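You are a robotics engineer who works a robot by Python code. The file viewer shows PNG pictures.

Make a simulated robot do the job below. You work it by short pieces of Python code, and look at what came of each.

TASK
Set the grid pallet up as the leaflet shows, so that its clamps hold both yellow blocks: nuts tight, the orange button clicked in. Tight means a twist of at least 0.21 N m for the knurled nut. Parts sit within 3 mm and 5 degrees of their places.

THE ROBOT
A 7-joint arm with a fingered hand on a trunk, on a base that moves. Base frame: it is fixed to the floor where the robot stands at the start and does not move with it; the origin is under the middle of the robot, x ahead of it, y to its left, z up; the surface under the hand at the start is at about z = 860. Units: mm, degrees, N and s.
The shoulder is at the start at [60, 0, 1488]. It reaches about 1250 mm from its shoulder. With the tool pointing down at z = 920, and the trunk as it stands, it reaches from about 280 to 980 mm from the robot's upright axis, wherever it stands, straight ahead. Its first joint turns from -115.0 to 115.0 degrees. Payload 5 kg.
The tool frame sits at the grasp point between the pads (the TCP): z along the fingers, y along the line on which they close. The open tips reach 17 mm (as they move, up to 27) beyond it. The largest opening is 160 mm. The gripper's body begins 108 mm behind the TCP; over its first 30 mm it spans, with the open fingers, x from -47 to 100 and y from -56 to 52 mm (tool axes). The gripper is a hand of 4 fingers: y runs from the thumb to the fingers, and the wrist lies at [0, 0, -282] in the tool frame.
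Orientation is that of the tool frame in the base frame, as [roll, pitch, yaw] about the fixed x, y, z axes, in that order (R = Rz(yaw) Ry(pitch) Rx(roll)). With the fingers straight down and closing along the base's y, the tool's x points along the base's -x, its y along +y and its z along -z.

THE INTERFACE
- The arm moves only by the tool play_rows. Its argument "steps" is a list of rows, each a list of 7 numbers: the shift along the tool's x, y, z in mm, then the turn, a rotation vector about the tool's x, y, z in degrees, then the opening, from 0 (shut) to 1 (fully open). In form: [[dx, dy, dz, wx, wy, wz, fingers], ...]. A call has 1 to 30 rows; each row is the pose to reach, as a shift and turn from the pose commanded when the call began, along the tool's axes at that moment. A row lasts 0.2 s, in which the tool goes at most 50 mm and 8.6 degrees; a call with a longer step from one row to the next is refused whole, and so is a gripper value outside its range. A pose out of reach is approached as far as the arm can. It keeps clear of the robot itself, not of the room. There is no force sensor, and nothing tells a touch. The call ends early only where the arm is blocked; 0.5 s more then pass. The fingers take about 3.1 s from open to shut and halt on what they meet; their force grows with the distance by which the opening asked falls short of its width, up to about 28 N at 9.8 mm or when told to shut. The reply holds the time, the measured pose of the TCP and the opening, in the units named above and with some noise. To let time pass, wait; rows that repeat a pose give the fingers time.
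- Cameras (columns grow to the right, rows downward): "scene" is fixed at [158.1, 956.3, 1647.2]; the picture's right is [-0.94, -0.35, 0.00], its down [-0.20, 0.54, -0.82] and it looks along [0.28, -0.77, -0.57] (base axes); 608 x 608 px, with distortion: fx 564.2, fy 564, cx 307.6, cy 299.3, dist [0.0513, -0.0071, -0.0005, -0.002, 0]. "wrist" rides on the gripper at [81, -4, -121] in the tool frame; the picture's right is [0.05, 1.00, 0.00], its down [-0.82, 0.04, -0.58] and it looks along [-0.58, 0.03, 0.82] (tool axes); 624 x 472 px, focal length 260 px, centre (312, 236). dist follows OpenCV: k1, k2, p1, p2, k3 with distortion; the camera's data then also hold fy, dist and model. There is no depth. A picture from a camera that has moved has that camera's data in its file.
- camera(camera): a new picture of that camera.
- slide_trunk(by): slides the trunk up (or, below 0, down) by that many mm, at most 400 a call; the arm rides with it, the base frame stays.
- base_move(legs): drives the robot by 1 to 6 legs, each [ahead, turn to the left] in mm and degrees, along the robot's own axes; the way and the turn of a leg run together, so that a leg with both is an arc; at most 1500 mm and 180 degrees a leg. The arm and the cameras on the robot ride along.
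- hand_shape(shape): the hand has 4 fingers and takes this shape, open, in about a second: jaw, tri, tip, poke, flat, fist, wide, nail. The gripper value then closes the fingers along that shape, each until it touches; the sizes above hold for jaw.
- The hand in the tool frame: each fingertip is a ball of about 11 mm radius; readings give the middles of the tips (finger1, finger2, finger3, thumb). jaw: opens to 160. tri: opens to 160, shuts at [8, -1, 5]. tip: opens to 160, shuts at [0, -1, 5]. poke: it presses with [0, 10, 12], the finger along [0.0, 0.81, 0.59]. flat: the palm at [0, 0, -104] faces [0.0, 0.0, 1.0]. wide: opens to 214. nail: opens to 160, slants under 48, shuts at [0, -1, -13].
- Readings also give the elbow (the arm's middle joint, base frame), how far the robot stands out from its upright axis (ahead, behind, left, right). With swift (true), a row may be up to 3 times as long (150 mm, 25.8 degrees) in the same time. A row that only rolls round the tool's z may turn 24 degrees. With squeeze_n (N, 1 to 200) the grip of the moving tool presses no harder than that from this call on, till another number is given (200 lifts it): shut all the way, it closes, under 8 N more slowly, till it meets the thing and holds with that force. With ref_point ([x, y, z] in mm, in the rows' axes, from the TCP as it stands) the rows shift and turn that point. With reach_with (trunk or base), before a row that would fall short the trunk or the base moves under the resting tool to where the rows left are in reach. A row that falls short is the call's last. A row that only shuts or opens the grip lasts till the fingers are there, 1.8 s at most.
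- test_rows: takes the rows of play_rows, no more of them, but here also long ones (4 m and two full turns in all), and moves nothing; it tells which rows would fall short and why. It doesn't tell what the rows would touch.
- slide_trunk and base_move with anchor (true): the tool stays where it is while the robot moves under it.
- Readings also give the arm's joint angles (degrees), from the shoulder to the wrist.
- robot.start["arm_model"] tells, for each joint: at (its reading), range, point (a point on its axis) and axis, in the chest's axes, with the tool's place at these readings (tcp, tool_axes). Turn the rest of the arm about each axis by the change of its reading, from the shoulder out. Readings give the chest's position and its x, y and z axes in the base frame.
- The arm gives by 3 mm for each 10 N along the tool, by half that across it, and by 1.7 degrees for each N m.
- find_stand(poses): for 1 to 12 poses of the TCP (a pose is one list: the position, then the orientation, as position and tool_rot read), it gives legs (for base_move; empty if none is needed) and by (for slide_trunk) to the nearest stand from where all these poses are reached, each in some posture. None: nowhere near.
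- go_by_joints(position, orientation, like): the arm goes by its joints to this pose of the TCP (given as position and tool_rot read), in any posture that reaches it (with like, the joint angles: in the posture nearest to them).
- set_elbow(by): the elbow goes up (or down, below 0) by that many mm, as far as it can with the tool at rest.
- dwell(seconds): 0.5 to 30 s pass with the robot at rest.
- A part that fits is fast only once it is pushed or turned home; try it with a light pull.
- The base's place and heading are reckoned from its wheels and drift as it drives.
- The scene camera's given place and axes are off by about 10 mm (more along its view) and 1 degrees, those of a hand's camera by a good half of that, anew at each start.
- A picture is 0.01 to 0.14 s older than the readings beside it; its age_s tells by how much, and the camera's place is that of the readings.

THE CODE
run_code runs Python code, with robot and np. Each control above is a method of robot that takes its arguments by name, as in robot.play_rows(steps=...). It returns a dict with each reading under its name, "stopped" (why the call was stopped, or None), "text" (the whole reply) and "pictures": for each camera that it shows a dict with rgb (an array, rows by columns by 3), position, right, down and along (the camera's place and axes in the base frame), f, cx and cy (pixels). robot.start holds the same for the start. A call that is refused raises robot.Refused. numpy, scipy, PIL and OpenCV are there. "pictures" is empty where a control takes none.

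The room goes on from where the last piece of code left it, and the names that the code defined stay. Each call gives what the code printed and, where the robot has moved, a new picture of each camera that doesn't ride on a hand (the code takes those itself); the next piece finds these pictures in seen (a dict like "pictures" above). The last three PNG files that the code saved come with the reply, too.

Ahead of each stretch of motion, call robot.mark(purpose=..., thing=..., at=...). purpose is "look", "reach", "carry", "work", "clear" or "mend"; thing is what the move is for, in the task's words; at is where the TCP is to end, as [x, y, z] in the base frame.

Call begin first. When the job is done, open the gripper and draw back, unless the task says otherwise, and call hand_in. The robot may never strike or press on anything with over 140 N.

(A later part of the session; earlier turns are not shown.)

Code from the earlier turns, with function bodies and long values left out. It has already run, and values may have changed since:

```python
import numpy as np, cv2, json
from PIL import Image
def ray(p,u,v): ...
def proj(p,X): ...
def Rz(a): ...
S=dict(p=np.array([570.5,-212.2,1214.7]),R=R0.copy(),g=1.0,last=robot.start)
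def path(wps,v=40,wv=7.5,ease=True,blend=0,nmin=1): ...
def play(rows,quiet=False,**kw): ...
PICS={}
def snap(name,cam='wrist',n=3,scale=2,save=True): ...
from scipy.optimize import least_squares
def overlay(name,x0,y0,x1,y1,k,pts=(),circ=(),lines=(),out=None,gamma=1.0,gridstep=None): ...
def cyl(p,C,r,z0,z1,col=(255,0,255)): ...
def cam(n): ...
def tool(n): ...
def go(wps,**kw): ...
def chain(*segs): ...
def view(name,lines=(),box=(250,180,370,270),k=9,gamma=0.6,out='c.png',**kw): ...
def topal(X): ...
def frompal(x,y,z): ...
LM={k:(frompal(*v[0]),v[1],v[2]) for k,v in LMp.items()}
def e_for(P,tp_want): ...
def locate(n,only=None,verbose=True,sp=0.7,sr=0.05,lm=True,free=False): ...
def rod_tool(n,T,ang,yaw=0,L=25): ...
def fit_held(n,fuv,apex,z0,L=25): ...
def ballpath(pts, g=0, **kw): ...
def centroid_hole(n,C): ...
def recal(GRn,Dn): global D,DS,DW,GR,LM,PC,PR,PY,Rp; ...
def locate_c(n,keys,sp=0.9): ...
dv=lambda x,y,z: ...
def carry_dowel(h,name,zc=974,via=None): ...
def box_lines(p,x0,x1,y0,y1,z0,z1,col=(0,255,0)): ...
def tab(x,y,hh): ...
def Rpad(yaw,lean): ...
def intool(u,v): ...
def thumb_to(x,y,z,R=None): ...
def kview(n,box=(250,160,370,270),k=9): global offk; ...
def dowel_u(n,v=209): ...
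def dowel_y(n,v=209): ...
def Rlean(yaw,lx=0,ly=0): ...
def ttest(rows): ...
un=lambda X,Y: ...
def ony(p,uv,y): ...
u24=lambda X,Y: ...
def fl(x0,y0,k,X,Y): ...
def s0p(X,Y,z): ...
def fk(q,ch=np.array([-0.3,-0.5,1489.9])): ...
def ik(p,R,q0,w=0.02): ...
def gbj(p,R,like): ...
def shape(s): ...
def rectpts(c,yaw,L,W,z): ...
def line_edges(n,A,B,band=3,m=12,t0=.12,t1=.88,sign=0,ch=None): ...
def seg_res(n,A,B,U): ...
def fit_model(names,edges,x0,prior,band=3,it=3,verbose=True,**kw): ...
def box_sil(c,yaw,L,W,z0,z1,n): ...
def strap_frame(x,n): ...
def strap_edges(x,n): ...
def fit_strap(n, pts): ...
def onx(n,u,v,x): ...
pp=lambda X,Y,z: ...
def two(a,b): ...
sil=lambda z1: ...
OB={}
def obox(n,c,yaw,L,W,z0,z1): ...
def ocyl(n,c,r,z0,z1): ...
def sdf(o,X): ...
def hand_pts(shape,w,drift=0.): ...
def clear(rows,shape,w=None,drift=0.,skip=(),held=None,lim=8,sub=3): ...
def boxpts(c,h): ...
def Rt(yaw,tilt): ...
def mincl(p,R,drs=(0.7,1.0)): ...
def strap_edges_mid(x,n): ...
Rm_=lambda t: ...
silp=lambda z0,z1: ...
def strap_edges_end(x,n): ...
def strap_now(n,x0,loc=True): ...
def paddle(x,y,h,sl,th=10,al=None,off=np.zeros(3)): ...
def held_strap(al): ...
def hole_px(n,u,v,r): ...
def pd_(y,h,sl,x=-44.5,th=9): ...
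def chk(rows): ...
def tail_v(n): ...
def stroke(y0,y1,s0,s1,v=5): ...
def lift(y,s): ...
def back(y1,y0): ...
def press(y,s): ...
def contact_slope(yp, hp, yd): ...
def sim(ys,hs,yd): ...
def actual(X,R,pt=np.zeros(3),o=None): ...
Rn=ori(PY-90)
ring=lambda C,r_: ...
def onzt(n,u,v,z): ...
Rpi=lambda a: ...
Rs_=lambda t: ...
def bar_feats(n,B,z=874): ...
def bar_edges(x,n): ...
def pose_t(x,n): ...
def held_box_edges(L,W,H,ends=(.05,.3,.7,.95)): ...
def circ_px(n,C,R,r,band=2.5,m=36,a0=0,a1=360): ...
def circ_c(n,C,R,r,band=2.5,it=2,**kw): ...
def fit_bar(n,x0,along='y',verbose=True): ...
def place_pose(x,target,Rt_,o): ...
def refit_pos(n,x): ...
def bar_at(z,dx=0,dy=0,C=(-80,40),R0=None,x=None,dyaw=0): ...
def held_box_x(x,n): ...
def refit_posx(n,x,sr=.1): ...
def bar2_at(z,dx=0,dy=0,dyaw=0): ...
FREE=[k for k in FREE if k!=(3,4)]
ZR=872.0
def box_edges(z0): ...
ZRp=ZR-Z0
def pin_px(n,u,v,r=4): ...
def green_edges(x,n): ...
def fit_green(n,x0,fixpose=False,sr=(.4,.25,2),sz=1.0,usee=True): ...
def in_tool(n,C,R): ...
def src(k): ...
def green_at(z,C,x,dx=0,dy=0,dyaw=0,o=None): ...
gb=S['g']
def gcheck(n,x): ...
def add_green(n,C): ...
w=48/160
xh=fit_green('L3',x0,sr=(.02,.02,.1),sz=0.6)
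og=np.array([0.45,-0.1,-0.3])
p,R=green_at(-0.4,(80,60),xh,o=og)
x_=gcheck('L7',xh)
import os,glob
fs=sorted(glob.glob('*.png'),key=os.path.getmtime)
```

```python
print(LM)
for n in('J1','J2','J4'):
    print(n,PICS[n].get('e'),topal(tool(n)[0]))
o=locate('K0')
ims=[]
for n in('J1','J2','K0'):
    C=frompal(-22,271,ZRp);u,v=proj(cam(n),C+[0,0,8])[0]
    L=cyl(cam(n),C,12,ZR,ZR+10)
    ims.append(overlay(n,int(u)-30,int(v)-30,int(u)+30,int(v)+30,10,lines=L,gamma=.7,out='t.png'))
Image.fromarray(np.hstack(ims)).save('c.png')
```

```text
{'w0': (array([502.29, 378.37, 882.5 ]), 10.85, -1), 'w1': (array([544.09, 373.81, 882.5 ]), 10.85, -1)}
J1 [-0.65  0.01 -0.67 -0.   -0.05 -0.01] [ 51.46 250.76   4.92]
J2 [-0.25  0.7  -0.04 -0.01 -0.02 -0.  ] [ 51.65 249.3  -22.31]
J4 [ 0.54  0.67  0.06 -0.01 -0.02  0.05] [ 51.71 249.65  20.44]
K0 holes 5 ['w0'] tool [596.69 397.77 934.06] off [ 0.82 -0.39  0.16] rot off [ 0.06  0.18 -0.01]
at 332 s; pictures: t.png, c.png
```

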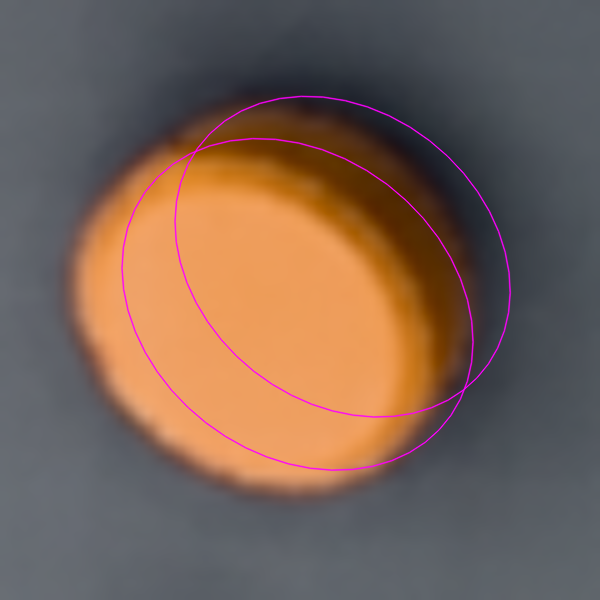

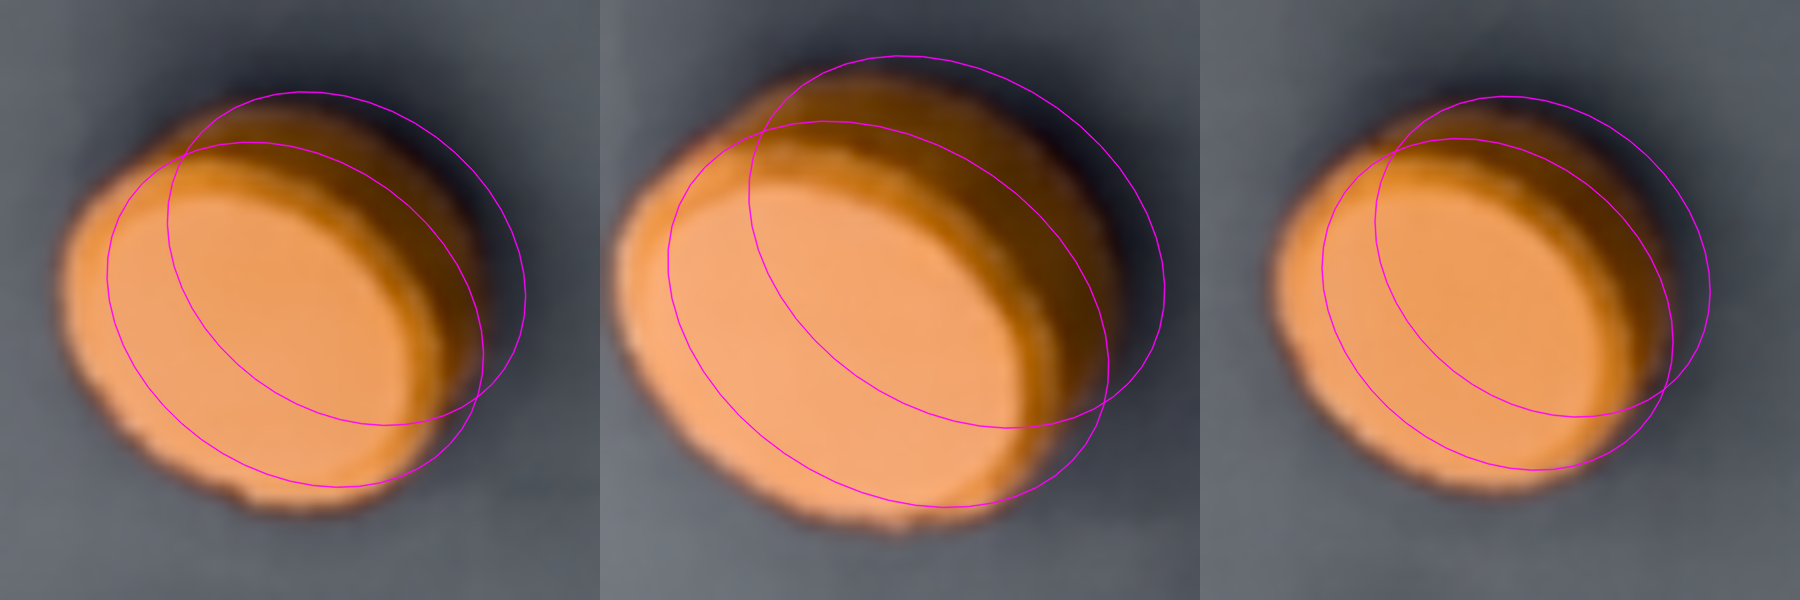

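```python
cands=[]
for n,P in PICS.items():
    if 'dist' in P or 'cp' not in P: continue
    p=cam(n);C=frompal(-23.5,271,ZRp+12);d=(C-p['position'])@p['along']
    if d<30 or d>260: continue
    u,v=proj(p,C)[0]
    if 25<u<600 and 25<v<447:
        c_=P['avg'][int(v)-3:int(v)+4,int(u)-3:int(u)+4].reshape(-1,3).mean(0)
        if c_[0]>1.4*c_[1] and c_[0]>120: cands.append(n);print(n,round(d),round(u),round(v),'e' in P,topal(p['position']).round(0))
use=cands[::max(1,len(cands)//6)][:6]
ims=[]
for n in use:
    C=frompal(-24,271,ZRp);u,v=proj(cam(n),C+[0,0,8])[0]
    L=cyl(cam(n),C,12,ZR,ZR+10)+cyl(cam(n),C,10.3,ZR+12.5,ZR+12.5,col=(0,255,0))
    ims.append(overlay(n,int(u)-25,int(v)-25,int(u)+25,int(v)+25,12,lines=L,gamma=.7,out='t.png'))
while len(ims)<6: ims.append(ims[0]*0)
Image.fromarray(np.vstack([np.hstack(ims[:3]),np.hstack(ims[3:])])).save('c.png');print(use)
```

```text
L2 204 211 313 True [ 51. 440. 104.]
T1 233 358 264 True [-175.  221.  147.]
T2 195 366 302 True [-174.  223.  102.]
T3 196 368 303 True [-175.  222.  102.]
T4 201 365 298 True [-176.  222.  107.]
H3 246 506 252 True [-168.   79.  162.]
H4 240 503 257 True [-169.   88.  156.]
D2a 208 299 284 True [-175.  274.  119.]
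D2b 193 299 301 True [-174.  273.  102.]
D2c 201 299 293 False [-175.  273.  110.]
D2d 252 585 252 True [-168.   -2.  166.]
D2ep 240 598 261 True [-169.   -2.  151.]
R10 248 313 370 True [ -7.  58. 150.]
R11 247 313 369 True [ -7.  59. 149.]
R12 259 313 356 True [ -7.  60. 163.]
R13 259 313 356 True [ -7.  60. 163.]
R14 259 313 357 True [ -7.  60. 162.]
R15 256 312 359 True [ -7.  51. 148.]
R16 256 312 359 True [ -7.  51. 148.]
R18 218 295 279 True [-54.  99. 108.]
Q0 186 302 379 False [-43. 114. 112.]
Q1 194 304 404 True [-44.  90. 113.]
Q2 207 303 389 True [-46.  75. 107.]
Q3 194 299 359 True [-46. 107. 107.]
Q4 193 298 361 True [-47. 105. 105.]
Q5 202 287 260 True [-53. 122. 106.]
Q6 202 287 260 True [-53. 122. 106.]
E1 240 277 297 True [-46.  86. 135.]
E2 194 266 354 True [-49.  86.  79.]
E3 193 266 357 False [-47.  86.  78.]
E4 205 273 340 False [-46.  85.  92.]
J1 169 195 180 True [ 49. 341. 131.]
J2 146 177 196 True [ 48. 339. 103.]
J3 146 178 197 True [ 48. 340. 103.]
J4 181 203 169 True [ 48. 339. 146.]
K0 181 203 169 True [ 48. 339. 146.]
['L2', 'H4', 'R10', 'R16', 'Q4', 'E4']
at 332 s; pictures: t.png, c.png
```

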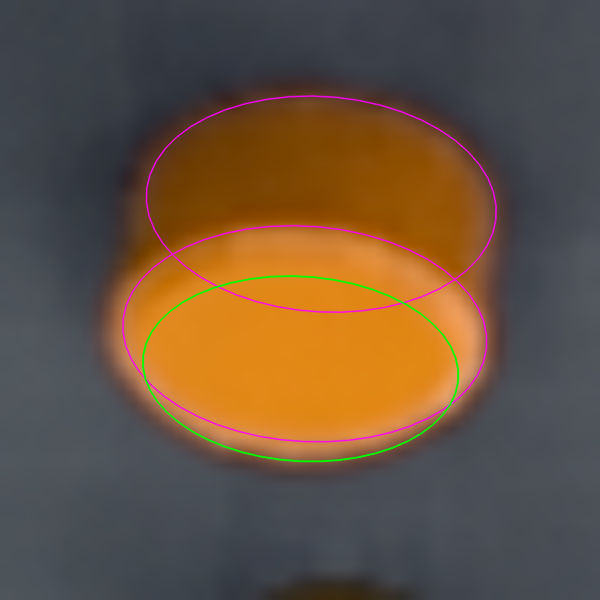

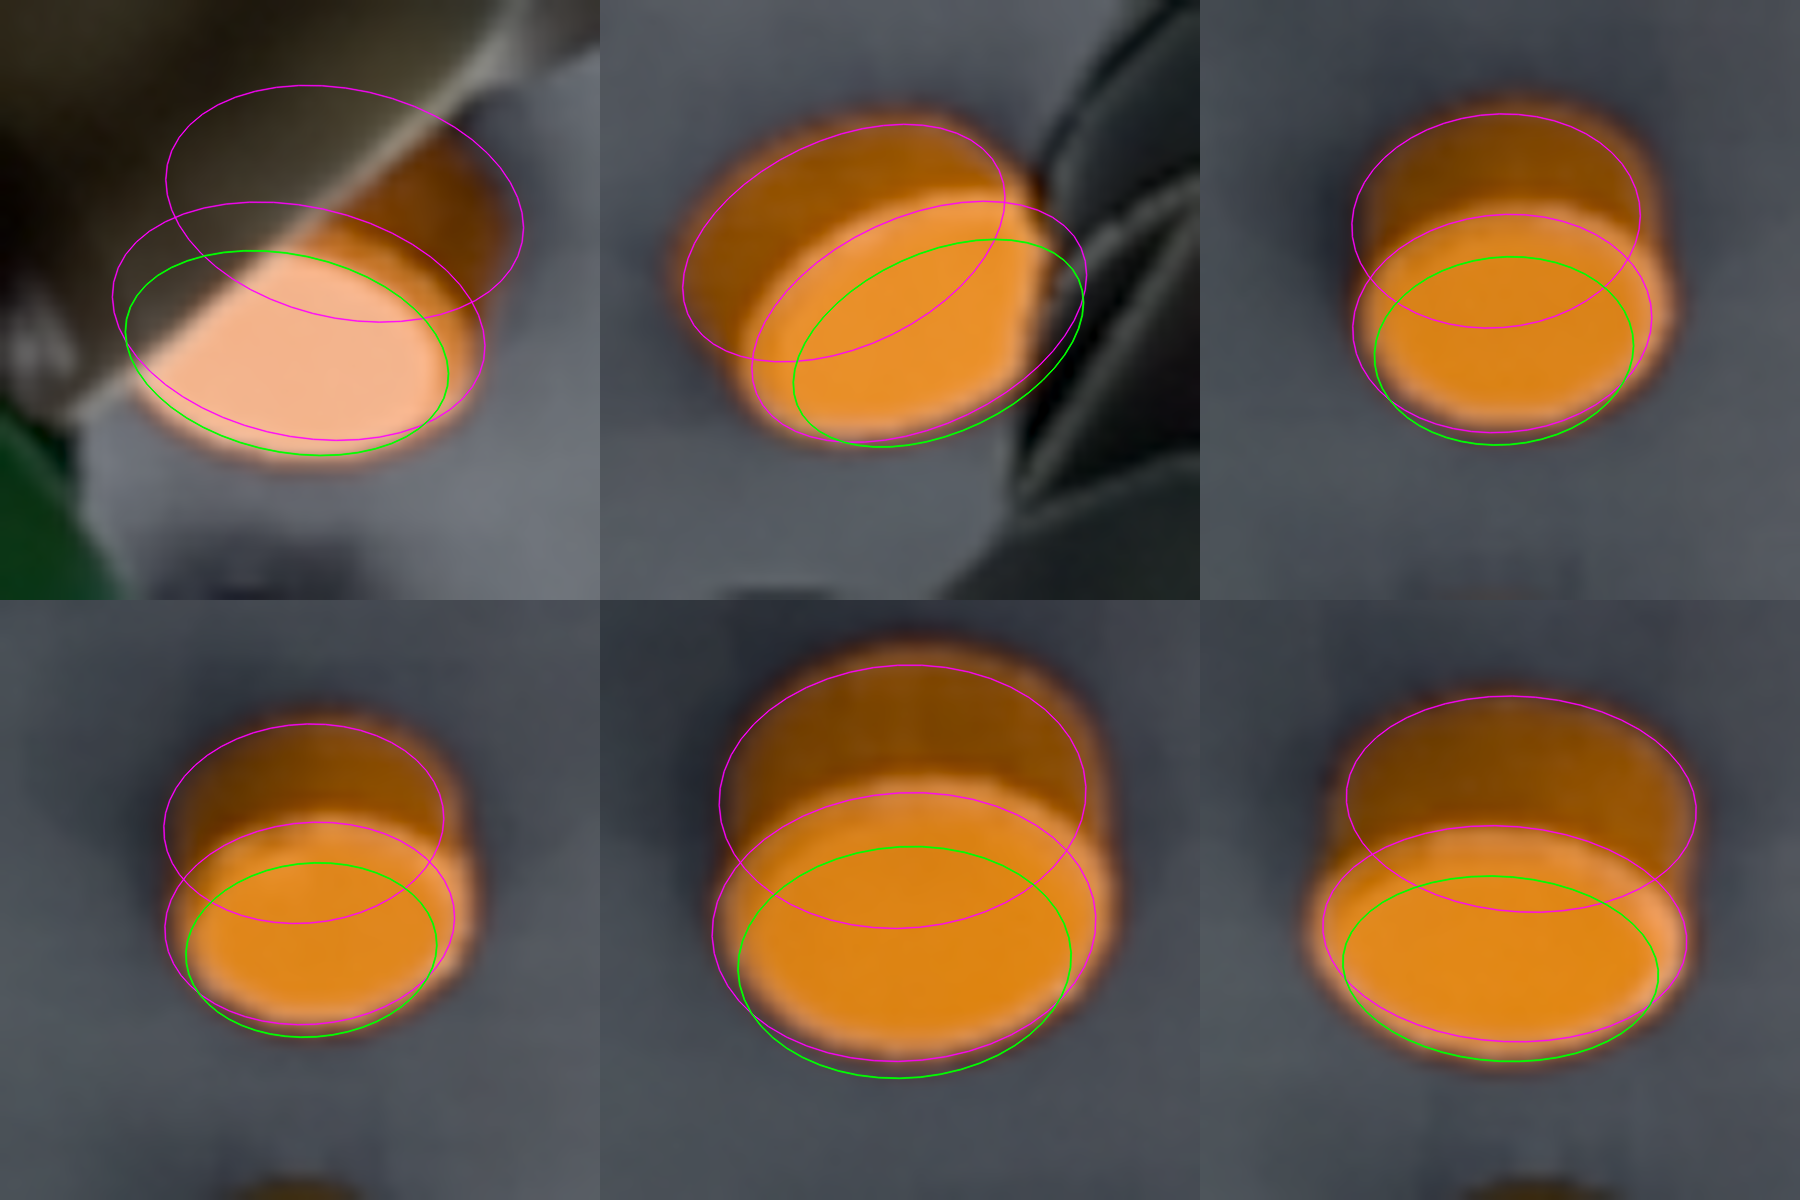

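```python
for n in['T1','T2','T3','T4','H1','H2','D2a','D2b','D2c','D2d','D3a','D3b','D3c','D3d','Q0','Q1','Q2','E1','E2','E3','E4']:
    P=PICS[n];t=P.get('tips');print(n,P.get('time'),topal(P['cp']).round(1),None if t is None else np.round(t).astype(int).tolist())
```

```text
T1 None [-84.1 225.5  21.3] [[30, 124, -14], [-1, 21, 5], [-30, 124, -14], [0, -24, 4]]
T2 None [-83.1 226.6 -24.4] [[30, 124, -16], [-1, 21, 6], [-30, 124, -15], [0, -23, 4]]
T3 None [-84.  225.6 -27.8] [[30, 124, -16], [0, 14, 6], [-30, 124, -15], [0, -20, 4]]
T4 None [-84.  225.6 -17.8] [[30, 112, -5], [0, 11, 6], [-30, 112, -5], [1, -17, 4]]
H1 None [-78.   80.8  40.3] [[30, 102, 1], [0, 12, 6], [-31, 103, 1], [1, -17, 4]]
H2 None [-77.5  82.7  18.8] [[30, 102, 1], [0, 12, 6], [-31, 103, 1], [1, -17, 4]]
D2a None [-83.8 277.3  -5.5] [[30, 124, -13], [-1, 22, 6], [-30, 122, -13], [0, -23, 5]]
D2b None [-83.2 277.3 -23.5] [[30, 106, 1], [0, 12, 6], [-31, 106, 0], [0, -15, 3]]
D2c None [-83.2 277.3 -15.5] [[30, 108, -2], [0, 12, 6], [-30, 107, -2], [0, -16, 4]]
D2d None [-78.4   0.9  40.3] [[30, 108, -2], [0, 12, 6], [-30, 107, -2], [0, -16, 4]]
D3a None [-84.1 325.6  -5.5] [[30, 124, -15], [-1, 21, 6], [-30, 125, -15], [0, -24, 4]]
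D3b None [-82.  324.6 -23.8] [[30, 113, -6], [0, 12, 6], [-30, 113, -5], [0, -15, 4]]
D3c None [-82.  324.6 -15.8] [[30, 103, 1], [0, 12, 6], [-30, 102, 1], [0, -16, 4]]
D3d None [82.8  1.3 40.3] [[30, 103, 1], [0, 12, 6], [-30, 102, 1], [0, -16, 4]]
Q0 None [-44.1 167.9 -31.7] [[31, 95, 5], [0, 18, 5], [-30, 94, 5], [0, -20, 3]]
Q1 None [-44.1 142.9 -31.7] [[31, 95, 5], [0, 18, 5], [-30, 94, 5], [0, -20, 3]]
Q2 None [-44.2 142.3 -31.5] [[31, 95, 5], [0, 18, 5], [-30, 94, 5], [0, -21, 3]]
E1 None [-50.4 175.4   9.1] [[30, 124, -14], [-1, 90, 7], [-30, 123, -15], [0, -87, 6]]
E2 None [-51.2 175.9 -44.4] [[29, 124, -14], [0, 28, -12], [-30, 125, -15], [0, -32, -14]]
E3 None [-50.3 175.6 -47.8] [[30, 109, -3], [0, 19, -12], [-30, 108, -2], [1, -22, -14]]
E4 None [-50.3 175.6 -33.8] [[30, 109, -3], [0, 19, -12], [-30, 100, 2], [1, -22, -14]]
at 332 s; pictures: none, as the robot has not moved
```

```python
ocyl('orange',frompal(-24.5,270,0),12,ZR,ZR+12)
p0=S['p'].copy()
pa=frompal(66,100,62)
rowsA=path([(p0+[0,0,26],S['R'],w),(pa,Rn,70/160)],v=24,blend=.5)
clear(rowsA,'jaw',lim=6)
S_=dict(S);S['p'],S['R'],S['g']=pa,Rn,1.0
CB=frompal(-24.5,270,ZRp)
pb=frompal(-24.5+2,270,ZRp+44)
rowsB=path([(frompal(20,200,50),Rn,90/160),(pb+[0,0,14],Rn,44/160),(pb,Rn,38/160)],v=19,blend=.8)
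S.update(S_)
clear([(pa,Rn,1.)]+rowsB,'tip',w=160,lim=10);clear(rowsB+[(frompal(-22.5,270,ZRp+19.5),Rn,38/160)],'tip',drift=1,lim=8);print(len(rowsA),len(rowsB),ttest(rowsA+rowsB))
```

```text
clear: all >6
clear: all >10
clear: tray-thnail 0.3@13, tray-f2nail 0.4@13, tray-f10 6.0@13, tray-f30 6.0@13, orange-th0 6.4@13
5 13 every row is in reach
at 332 s; pictures: scene
```

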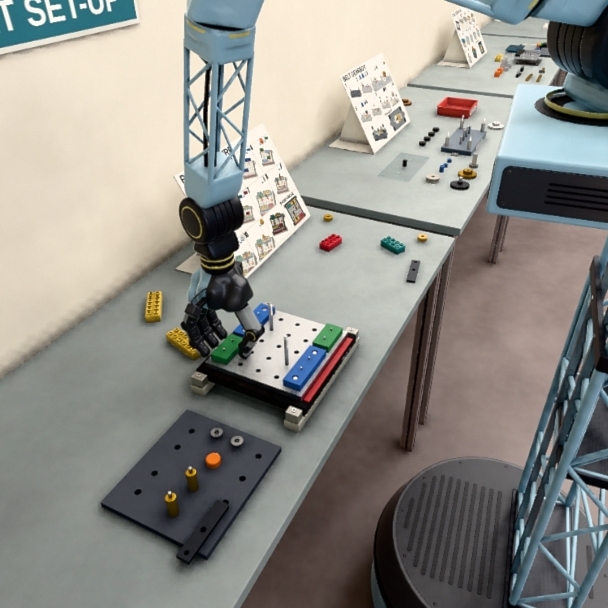

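```python
play(rowsA,quiet=True)
robot.mark(purpose='reach',thing='orange button',at=[float(v) for v in frompal(-22.5,270,ZRp+19.5)])
shape('tip')
play(rowsB)
snap('O1');o=locate('O1');print(S['last']['fingertips'])
uv,r_,rms,C=circ_c('O1',CB+[0,0,12],np.eye(3),10.0);print(topal(C),r_,rms)
u,v=uv;view('O1',cyl(cam('O1'),CB,12,ZR,ZR+10)+cyl(cam('O1'),CB,10,ZR+12,ZR+12,col=(0,255,0)),box=(int(u)-45,int(v)-40,int(u)+45,int(v)+40),k=12)
```

```text
None [[30.0, 118.4, -9.6], [-0.7, 88.8, 6.0], [-30.7, 120.4, -10.4], [0.0, -90.5, 5.9]]
t 337.1 pos [525.7, 427.0, 915.8] rot [-179.8, 0.0, 83.7] open 38.2 q [-56.4, 69.9, -17.6, 98.1, 53.1, 20.9, 5.2]  
   cmd [525.2  426.29 916.  ] err [ 0.5   0.71 -0.2 ] rot err [ 0.02  0.2  -0.01]
O1 holes 4 ['w0', 'w1'] tool [526.28 426.69 916.19] off [1.08 0.41 0.19] rot off [-0.07  0.22  0.03]
[[29.9, 121.3, -11.8], [0.5, 28.9, 6.6], [-29.7, 122.0, -12.7], [0.1, -32.9, 3.8]]
[-25.04 270.65 -29.72] 11.891929477721208 0.12494975939992067
at 337 s; pictures: scene, O1.png, c.png
```

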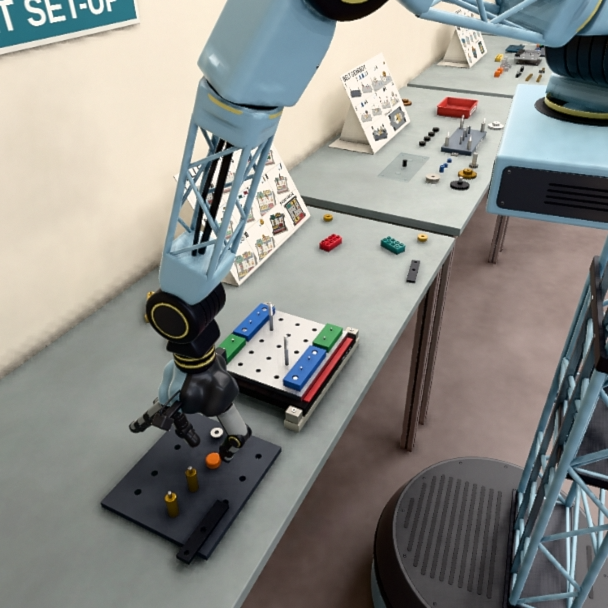

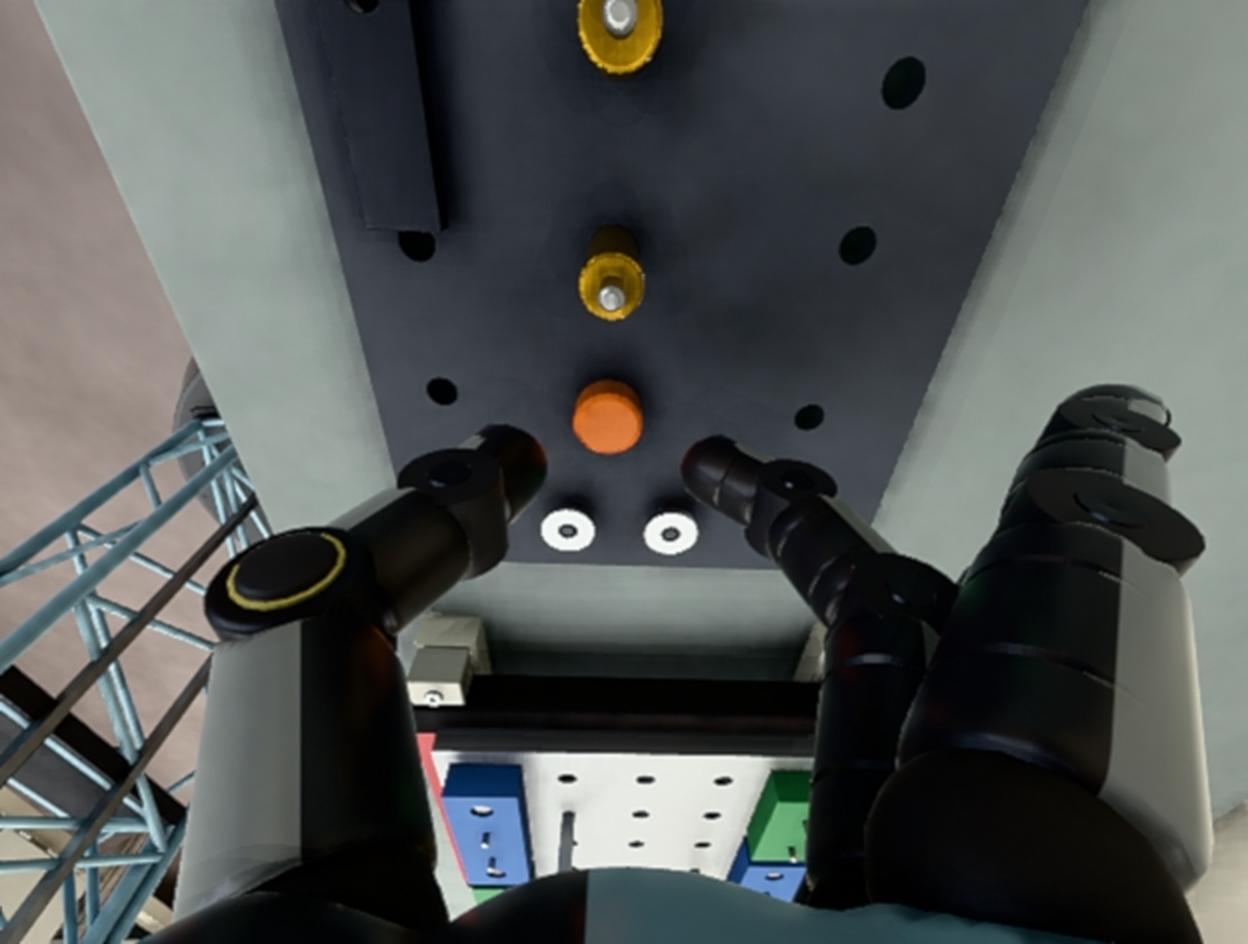

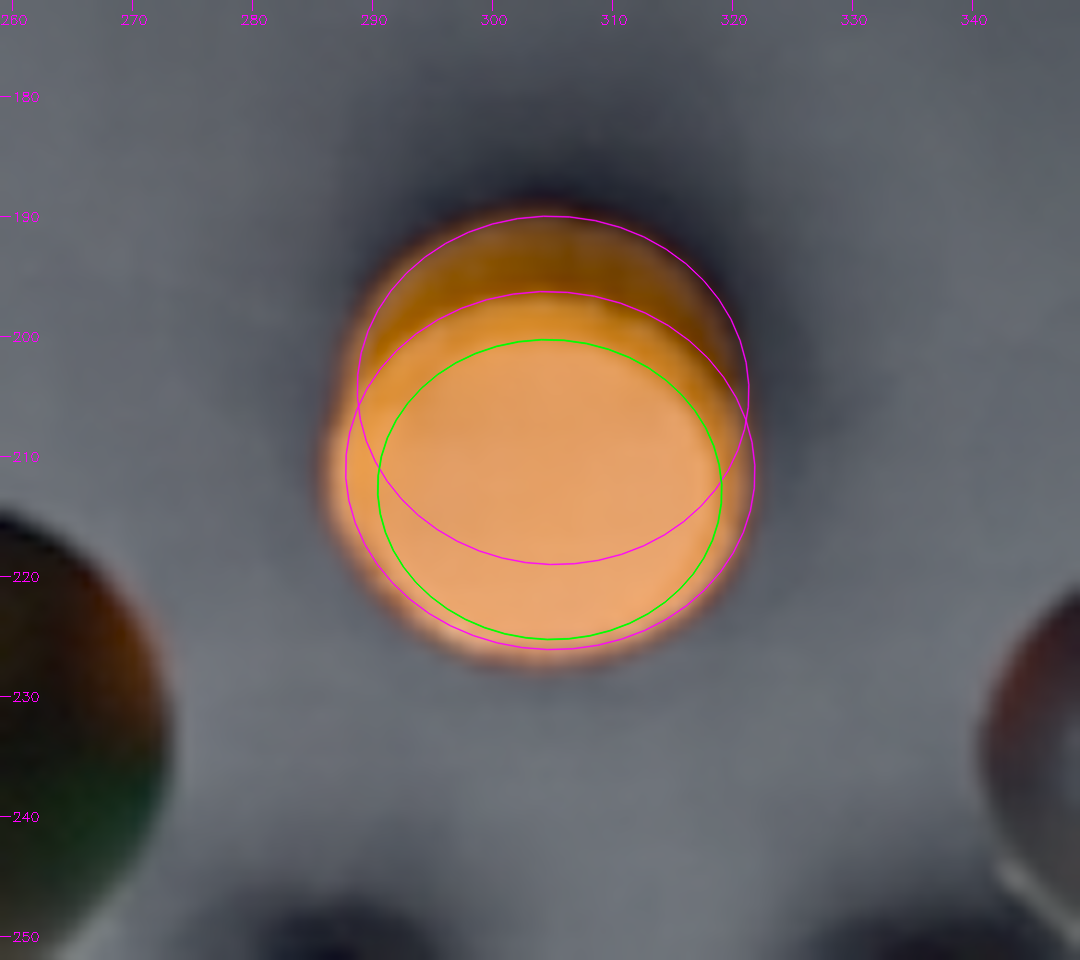

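```python
CB=frompal(-25.1,269.9,ZRp)
og=np.array([0.6,0,-0.3])
pg=CB+[0,0,19.1]-Rn@[0.4,-2.2,0]-og
go([(pg,Rn,33/160)],v=12)
snap('O2',save=False);o=locate('O2');print(in_tool('O2',CB,Rn)[:3])
r=play([(pg,Rn,0)],squeeze_n=8);print(r['fingertips'])
snap('O3',save=False);o=locate('O3')
ims=[overlay(n,260,190,350,270,10,lines=cyl(cam(n),CB,12,ZR,ZR+10),gamma=.7,out='t.png') for n in('O2','O3')]
Image.fromarray(np.hstack(ims)).save('c.png')
```

```text
t 338.4 pos [524.7, 424.8, 891.2] rot [-179.8, 0.0, 83.8] open 33.0 q [-55.3, 72.3, -16.1, 96.5, 53.4, 19.4, 4.8]  
   cmd [524.15 425.84 891.4 ] err [ 0.55 -1.04 -0.2 ] rot err [0.02 0.2  0.09]
O2 holes 2 ['w0', 'w1'] tool [524.57 425.63 890.48] off [ 0.43 -0.21 -0.92] rot off [-0.01  0.2   0.04]
[ 0.64 -1.99 18.49]
t 339.9 pos [524.4, 424.9, 891.3] rot [-179.7, -0.1, 83.8] open 20.6 q [-55.3, 72.3, -16.1, 96.5, 53.4, 19.4, 4.7]  
   cmd [524.15 425.84 891.4 ] err [ 0.25 -0.94 -0.1 ] rot err [0.13 0.29 0.09]
[[29.8, 109.9, -2.7], [0.3, 19.0, 6.4], [-29.1, 112.3, -4.3], [0.6, -22.8, 4.0]]
O3 holes 0 ['w0', 'w1'] tool [524.27 425.55 890.18] off [ 0.12 -0.28 -1.22] rot off [0.04 0.24 0.06]
at 340 s; pictures: scene, t.png, c.png
```

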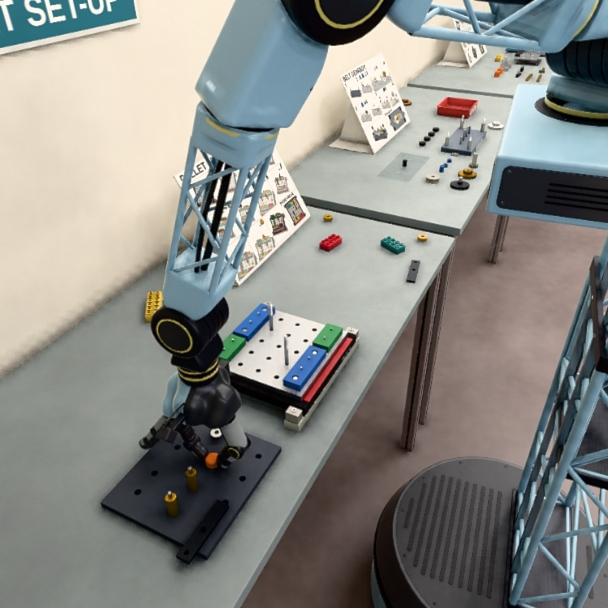

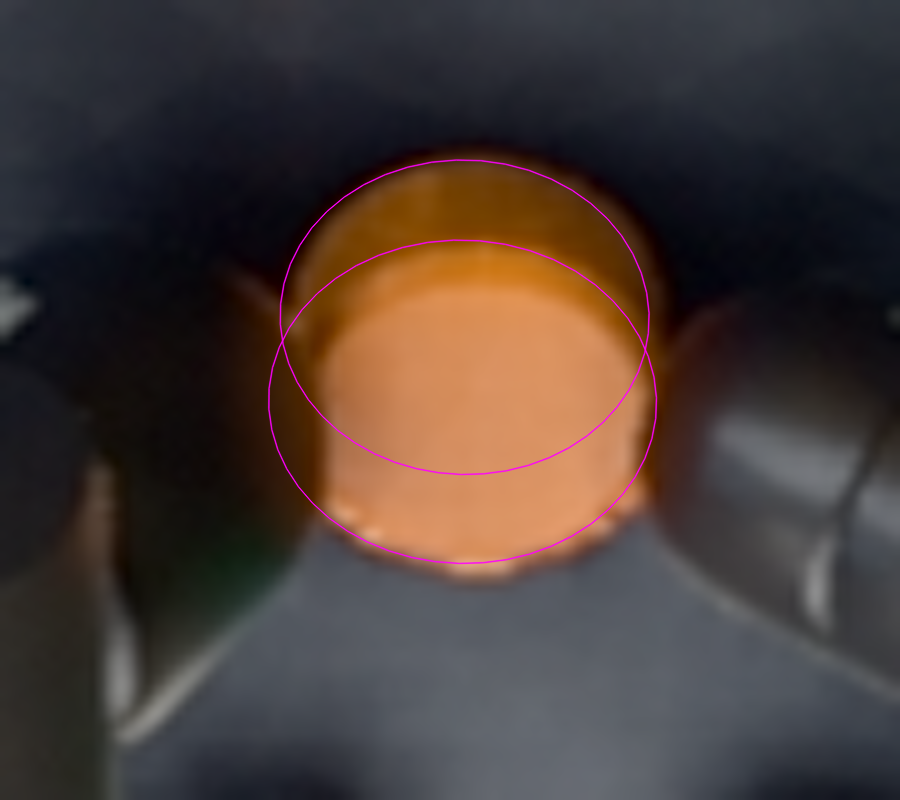

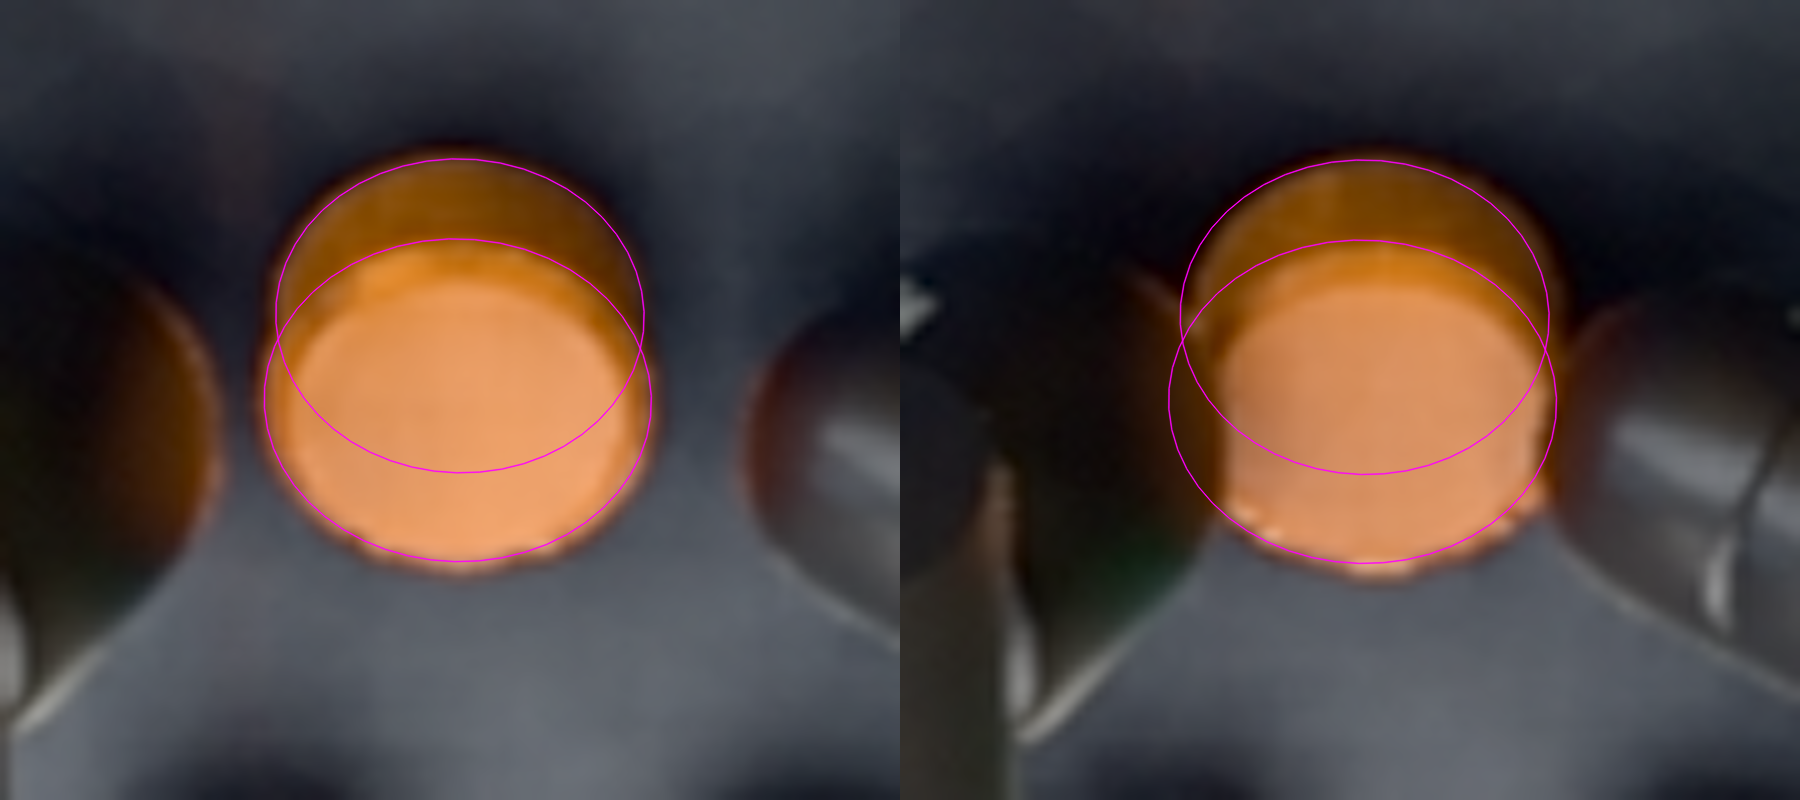

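```python
robot.mark(purpose='carry',thing='orange button',at=[float(v) for v in frompal(0,-80,21)])
r=play([(pg+[0,0,3],Rn,0),(pg+[0,0,7],Rn,0)]);print(r['fingertips'])
snap('O4',save=False)
def btn_lines(n,x):
    o_,R=pose_t(x,n);t=np.linspace(0,2*np.pi,60);p=cam(n)
    return [(proj(p,o_+np.c_[r_*np.cos(t),r_*np.sin(t),0*t+z]@R.T),col) for r_,z,col in((12,0,(255,0,255)),(12,-10,(255,0,255)),(10,-12,(0,255,0)))]
xb=np.array([0.6,-1.1,18.3,0,0,0])
ims=[overlay(n,260,190,350,270,10,lines=btn_lines(n,xb),gamma=.7,out='t.png') for n in('O3','O4')]
Image.fromarray(np.hstack(ims)).save('c.png')
```

```text
t 340.6 pos [525.6, 427.0, 898.2] rot [-179.8, -0.1, 83.7] open 20.6 q [-55.4, 71.5, -16.2, 97.1, 53.2, 19.6, 4.8]  
   cmd [524.15 425.84 898.4 ] err [ 1.45  1.16 -0.2 ] rot err [ 0.12  0.19 -0.01]
[[30.1, 102.8, 1.9], [0.3, 19.0, 6.4], [-29.6, 98.2, 2.7], [0.6, -22.8, 4.0]]
at 341 s; pictures: scene, t.png, c.png
```

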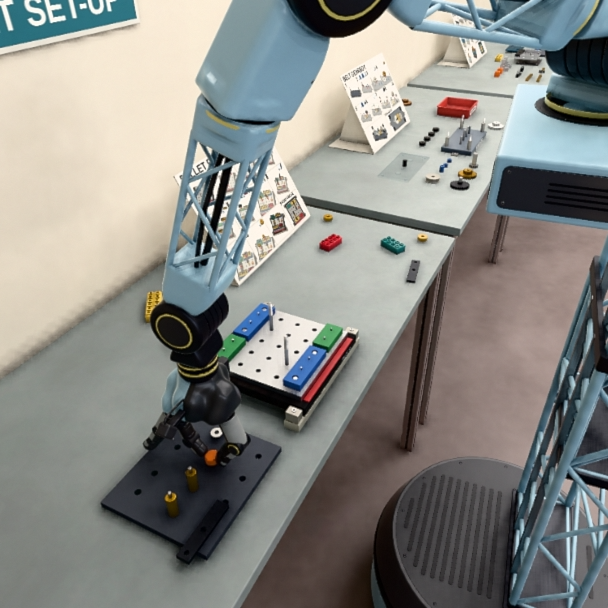

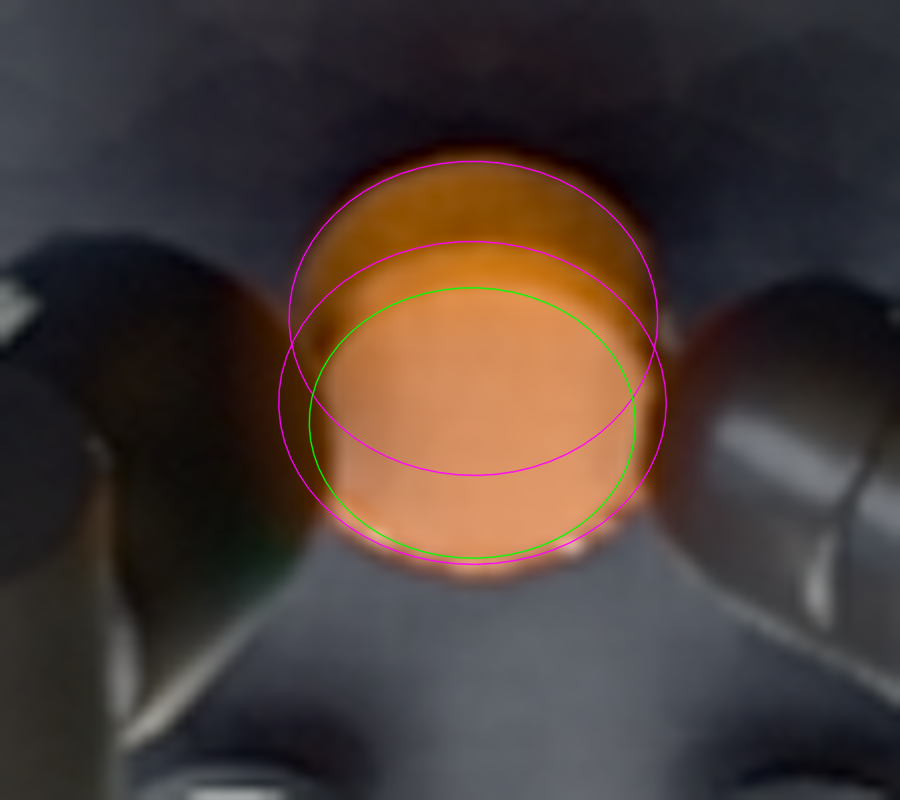

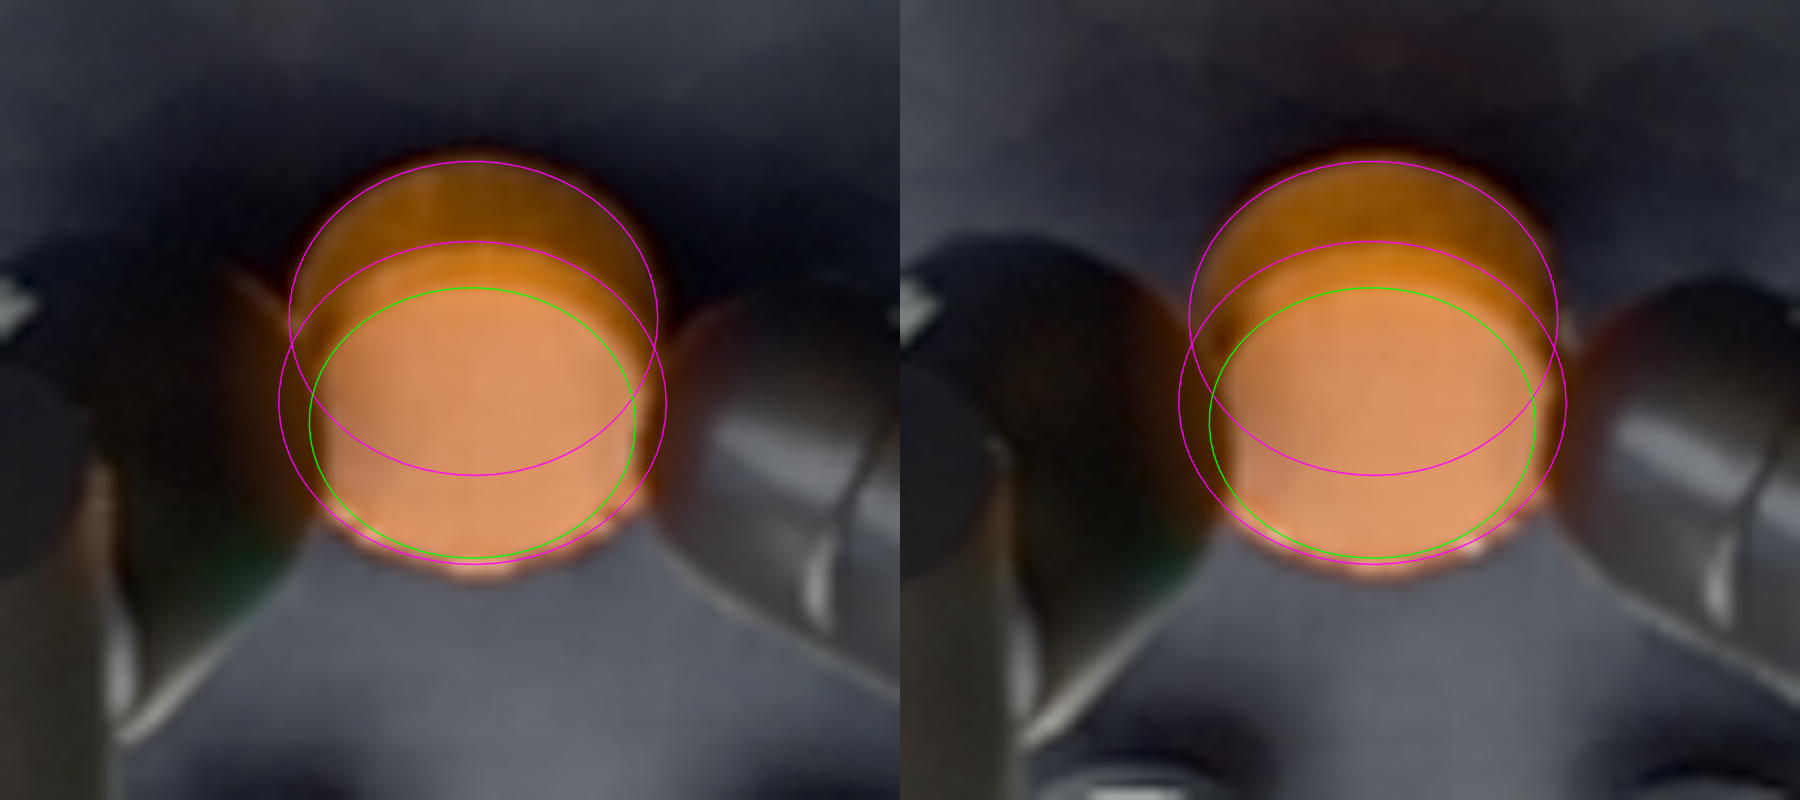

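```python
def fit_btn(n,x0,fixz=True):
    x=np.array(x0,float);p=cam(n)
    arcs=[(12,0,-62,62),(12,-10,-45,45),(10,-12,-50,50),(10.6,-11.6,135,225)]
    for it in range(2):
        o_,R=pose_t(x,n);obs=[circ_px(n,o_+R@[0,0,z],R,r_,band=1.6,m=24,a0=a0,a1=a1) for r_,z,a0,a1 in arcs]
        out=[]
        for (r_,z,_,_),U in zip(arcs,obs):
            X=[]
            for u,v in U:
                q,d=ray(p,u,v);C=o_+R@[0,0,z];X.append((q+d*((C-q)@R[:,2])/(d@R[:,2])-C)@R[:,:2])
            X=np.array(X);f_=least_squares(lambda q:np.hypot(X[:,0]-q[0],X[:,1]-q[1])-r_,[0,0],loss='soft_l1',f_scale=.15);out.append(f_.x+x[:2])
        out=np.array(out);x[1]=out[[0,1,3],1].mean()
    print(n,out.round(2).tolist());return out
f2_=fit_btn('O2',[0.64,-1.99,18.49,0,0,0]);f3_=fit_btn('O3',xb);f4_=fit_btn('O4',xb)
Rb=Rz(-72)@Rn
OB.pop('orange')
xb=np.array([0.7,-0.8,18.3,0,0,0])
pH,RH=place_pose(xb,frompal(0,-80,20),Rb,np.array([0.3,0,-0.4]))
rows=chain(([(pg+[0,0,18],Rn,0)],dict(v=11,ease=False)),([(frompal(-22,255,25),Rz(-4)@Rn,0),(frompal(-10,150,100),Rz(-22)@Rn,0),(frompal(0,-50,102),Rz(-62)@Rn,0),(frompal(*topal(pH)[:2],80),Rb,0),(pH,RH,0)],dict(v=34,blend=.8)))
heldb=np.array([[12*np.cos(a),12*np.sin(a),18.3] for a in np.arange(8)*np.pi/4]+[[0,0,30]])
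clear(rows+[(pH-[0,0,20],RH,0)],'tip',w=21,drift=1,held=heldb,lim=10);print(len(rows),ttest(rows))
print(ik(pH,RH,np.array([2,65,16,132,39,-22,45.])))
```

```text
O2 [[0.72, -2.1], [0.3, -1.86], [0.84, -1.88], [0.05, -1.64]]
O3 [[0.75, -0.79], [0.29, -0.5], [0.91, -0.55], [-0.12, -0.98]]
O4 [[0.81, -0.64], [0.38, -0.11], [0.96, -0.01], [-0.18, -0.68]]
clear: plate-held -4.6@16, plate-thnail -0.5@16, plate-f2nail -0.3@16, frame-held 0.7@16, tray-held 7.4@0
16 every row is in reach
(array([ -3.84,  60.91,   5.82, 124.85,  42.19,  -7.58,  43.04]), np.float64(0.0048265403280426545))
at 341 s; pictures: scene
```

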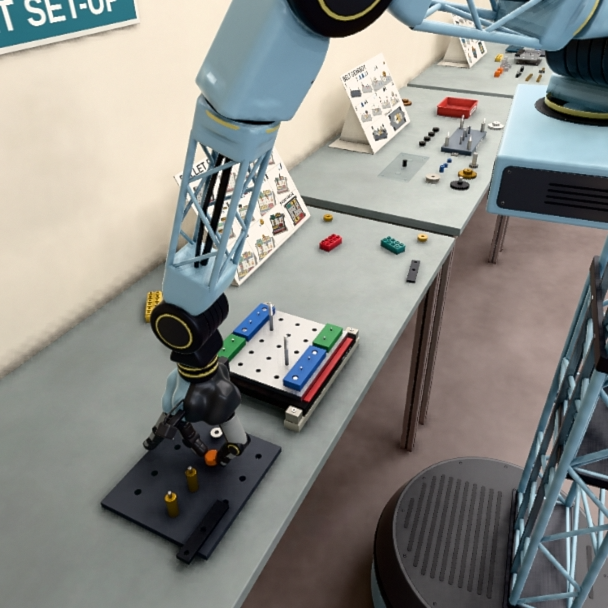

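```python
r=play(rows);print(r['fingertips'])
snap('O5');o=locate('O5');f5_=fit_btn('O5',xb)
C,R=pose_t(xb,'O5');print(topal(C))
```

```text
t 344.4 pos [508.2, 74.7, 952.1] rot [180.0, 0.1, 11.8] open 20.6 q [-26.5, 62.7, -17.4, 125.0, 112.1, 16.7, -16.5]  
   cmd [508.37  75.01 952.42] err [-0.17 -0.31 -0.32] rot err [-0.02  0.1   0.09]
[[29.6, 106.8, -0.2], [0.3, 19.0, 6.4], [-29.6, 98.2, 2.7], [0.8, -21.4, 4.0]]
O5 holes 8 [] tool [508.42  74.5  951.48] off [ 0.05 -0.5  -0.94] rot off [0.02 0.18 0.  ]
O5 [[0.52, -0.46], [0.23, 0.01], [0.71, -0.6], [0.72, -0.46]]
[ -0.25 -80.53  19.46]
at 344 s; pictures: scene, O5.png
```

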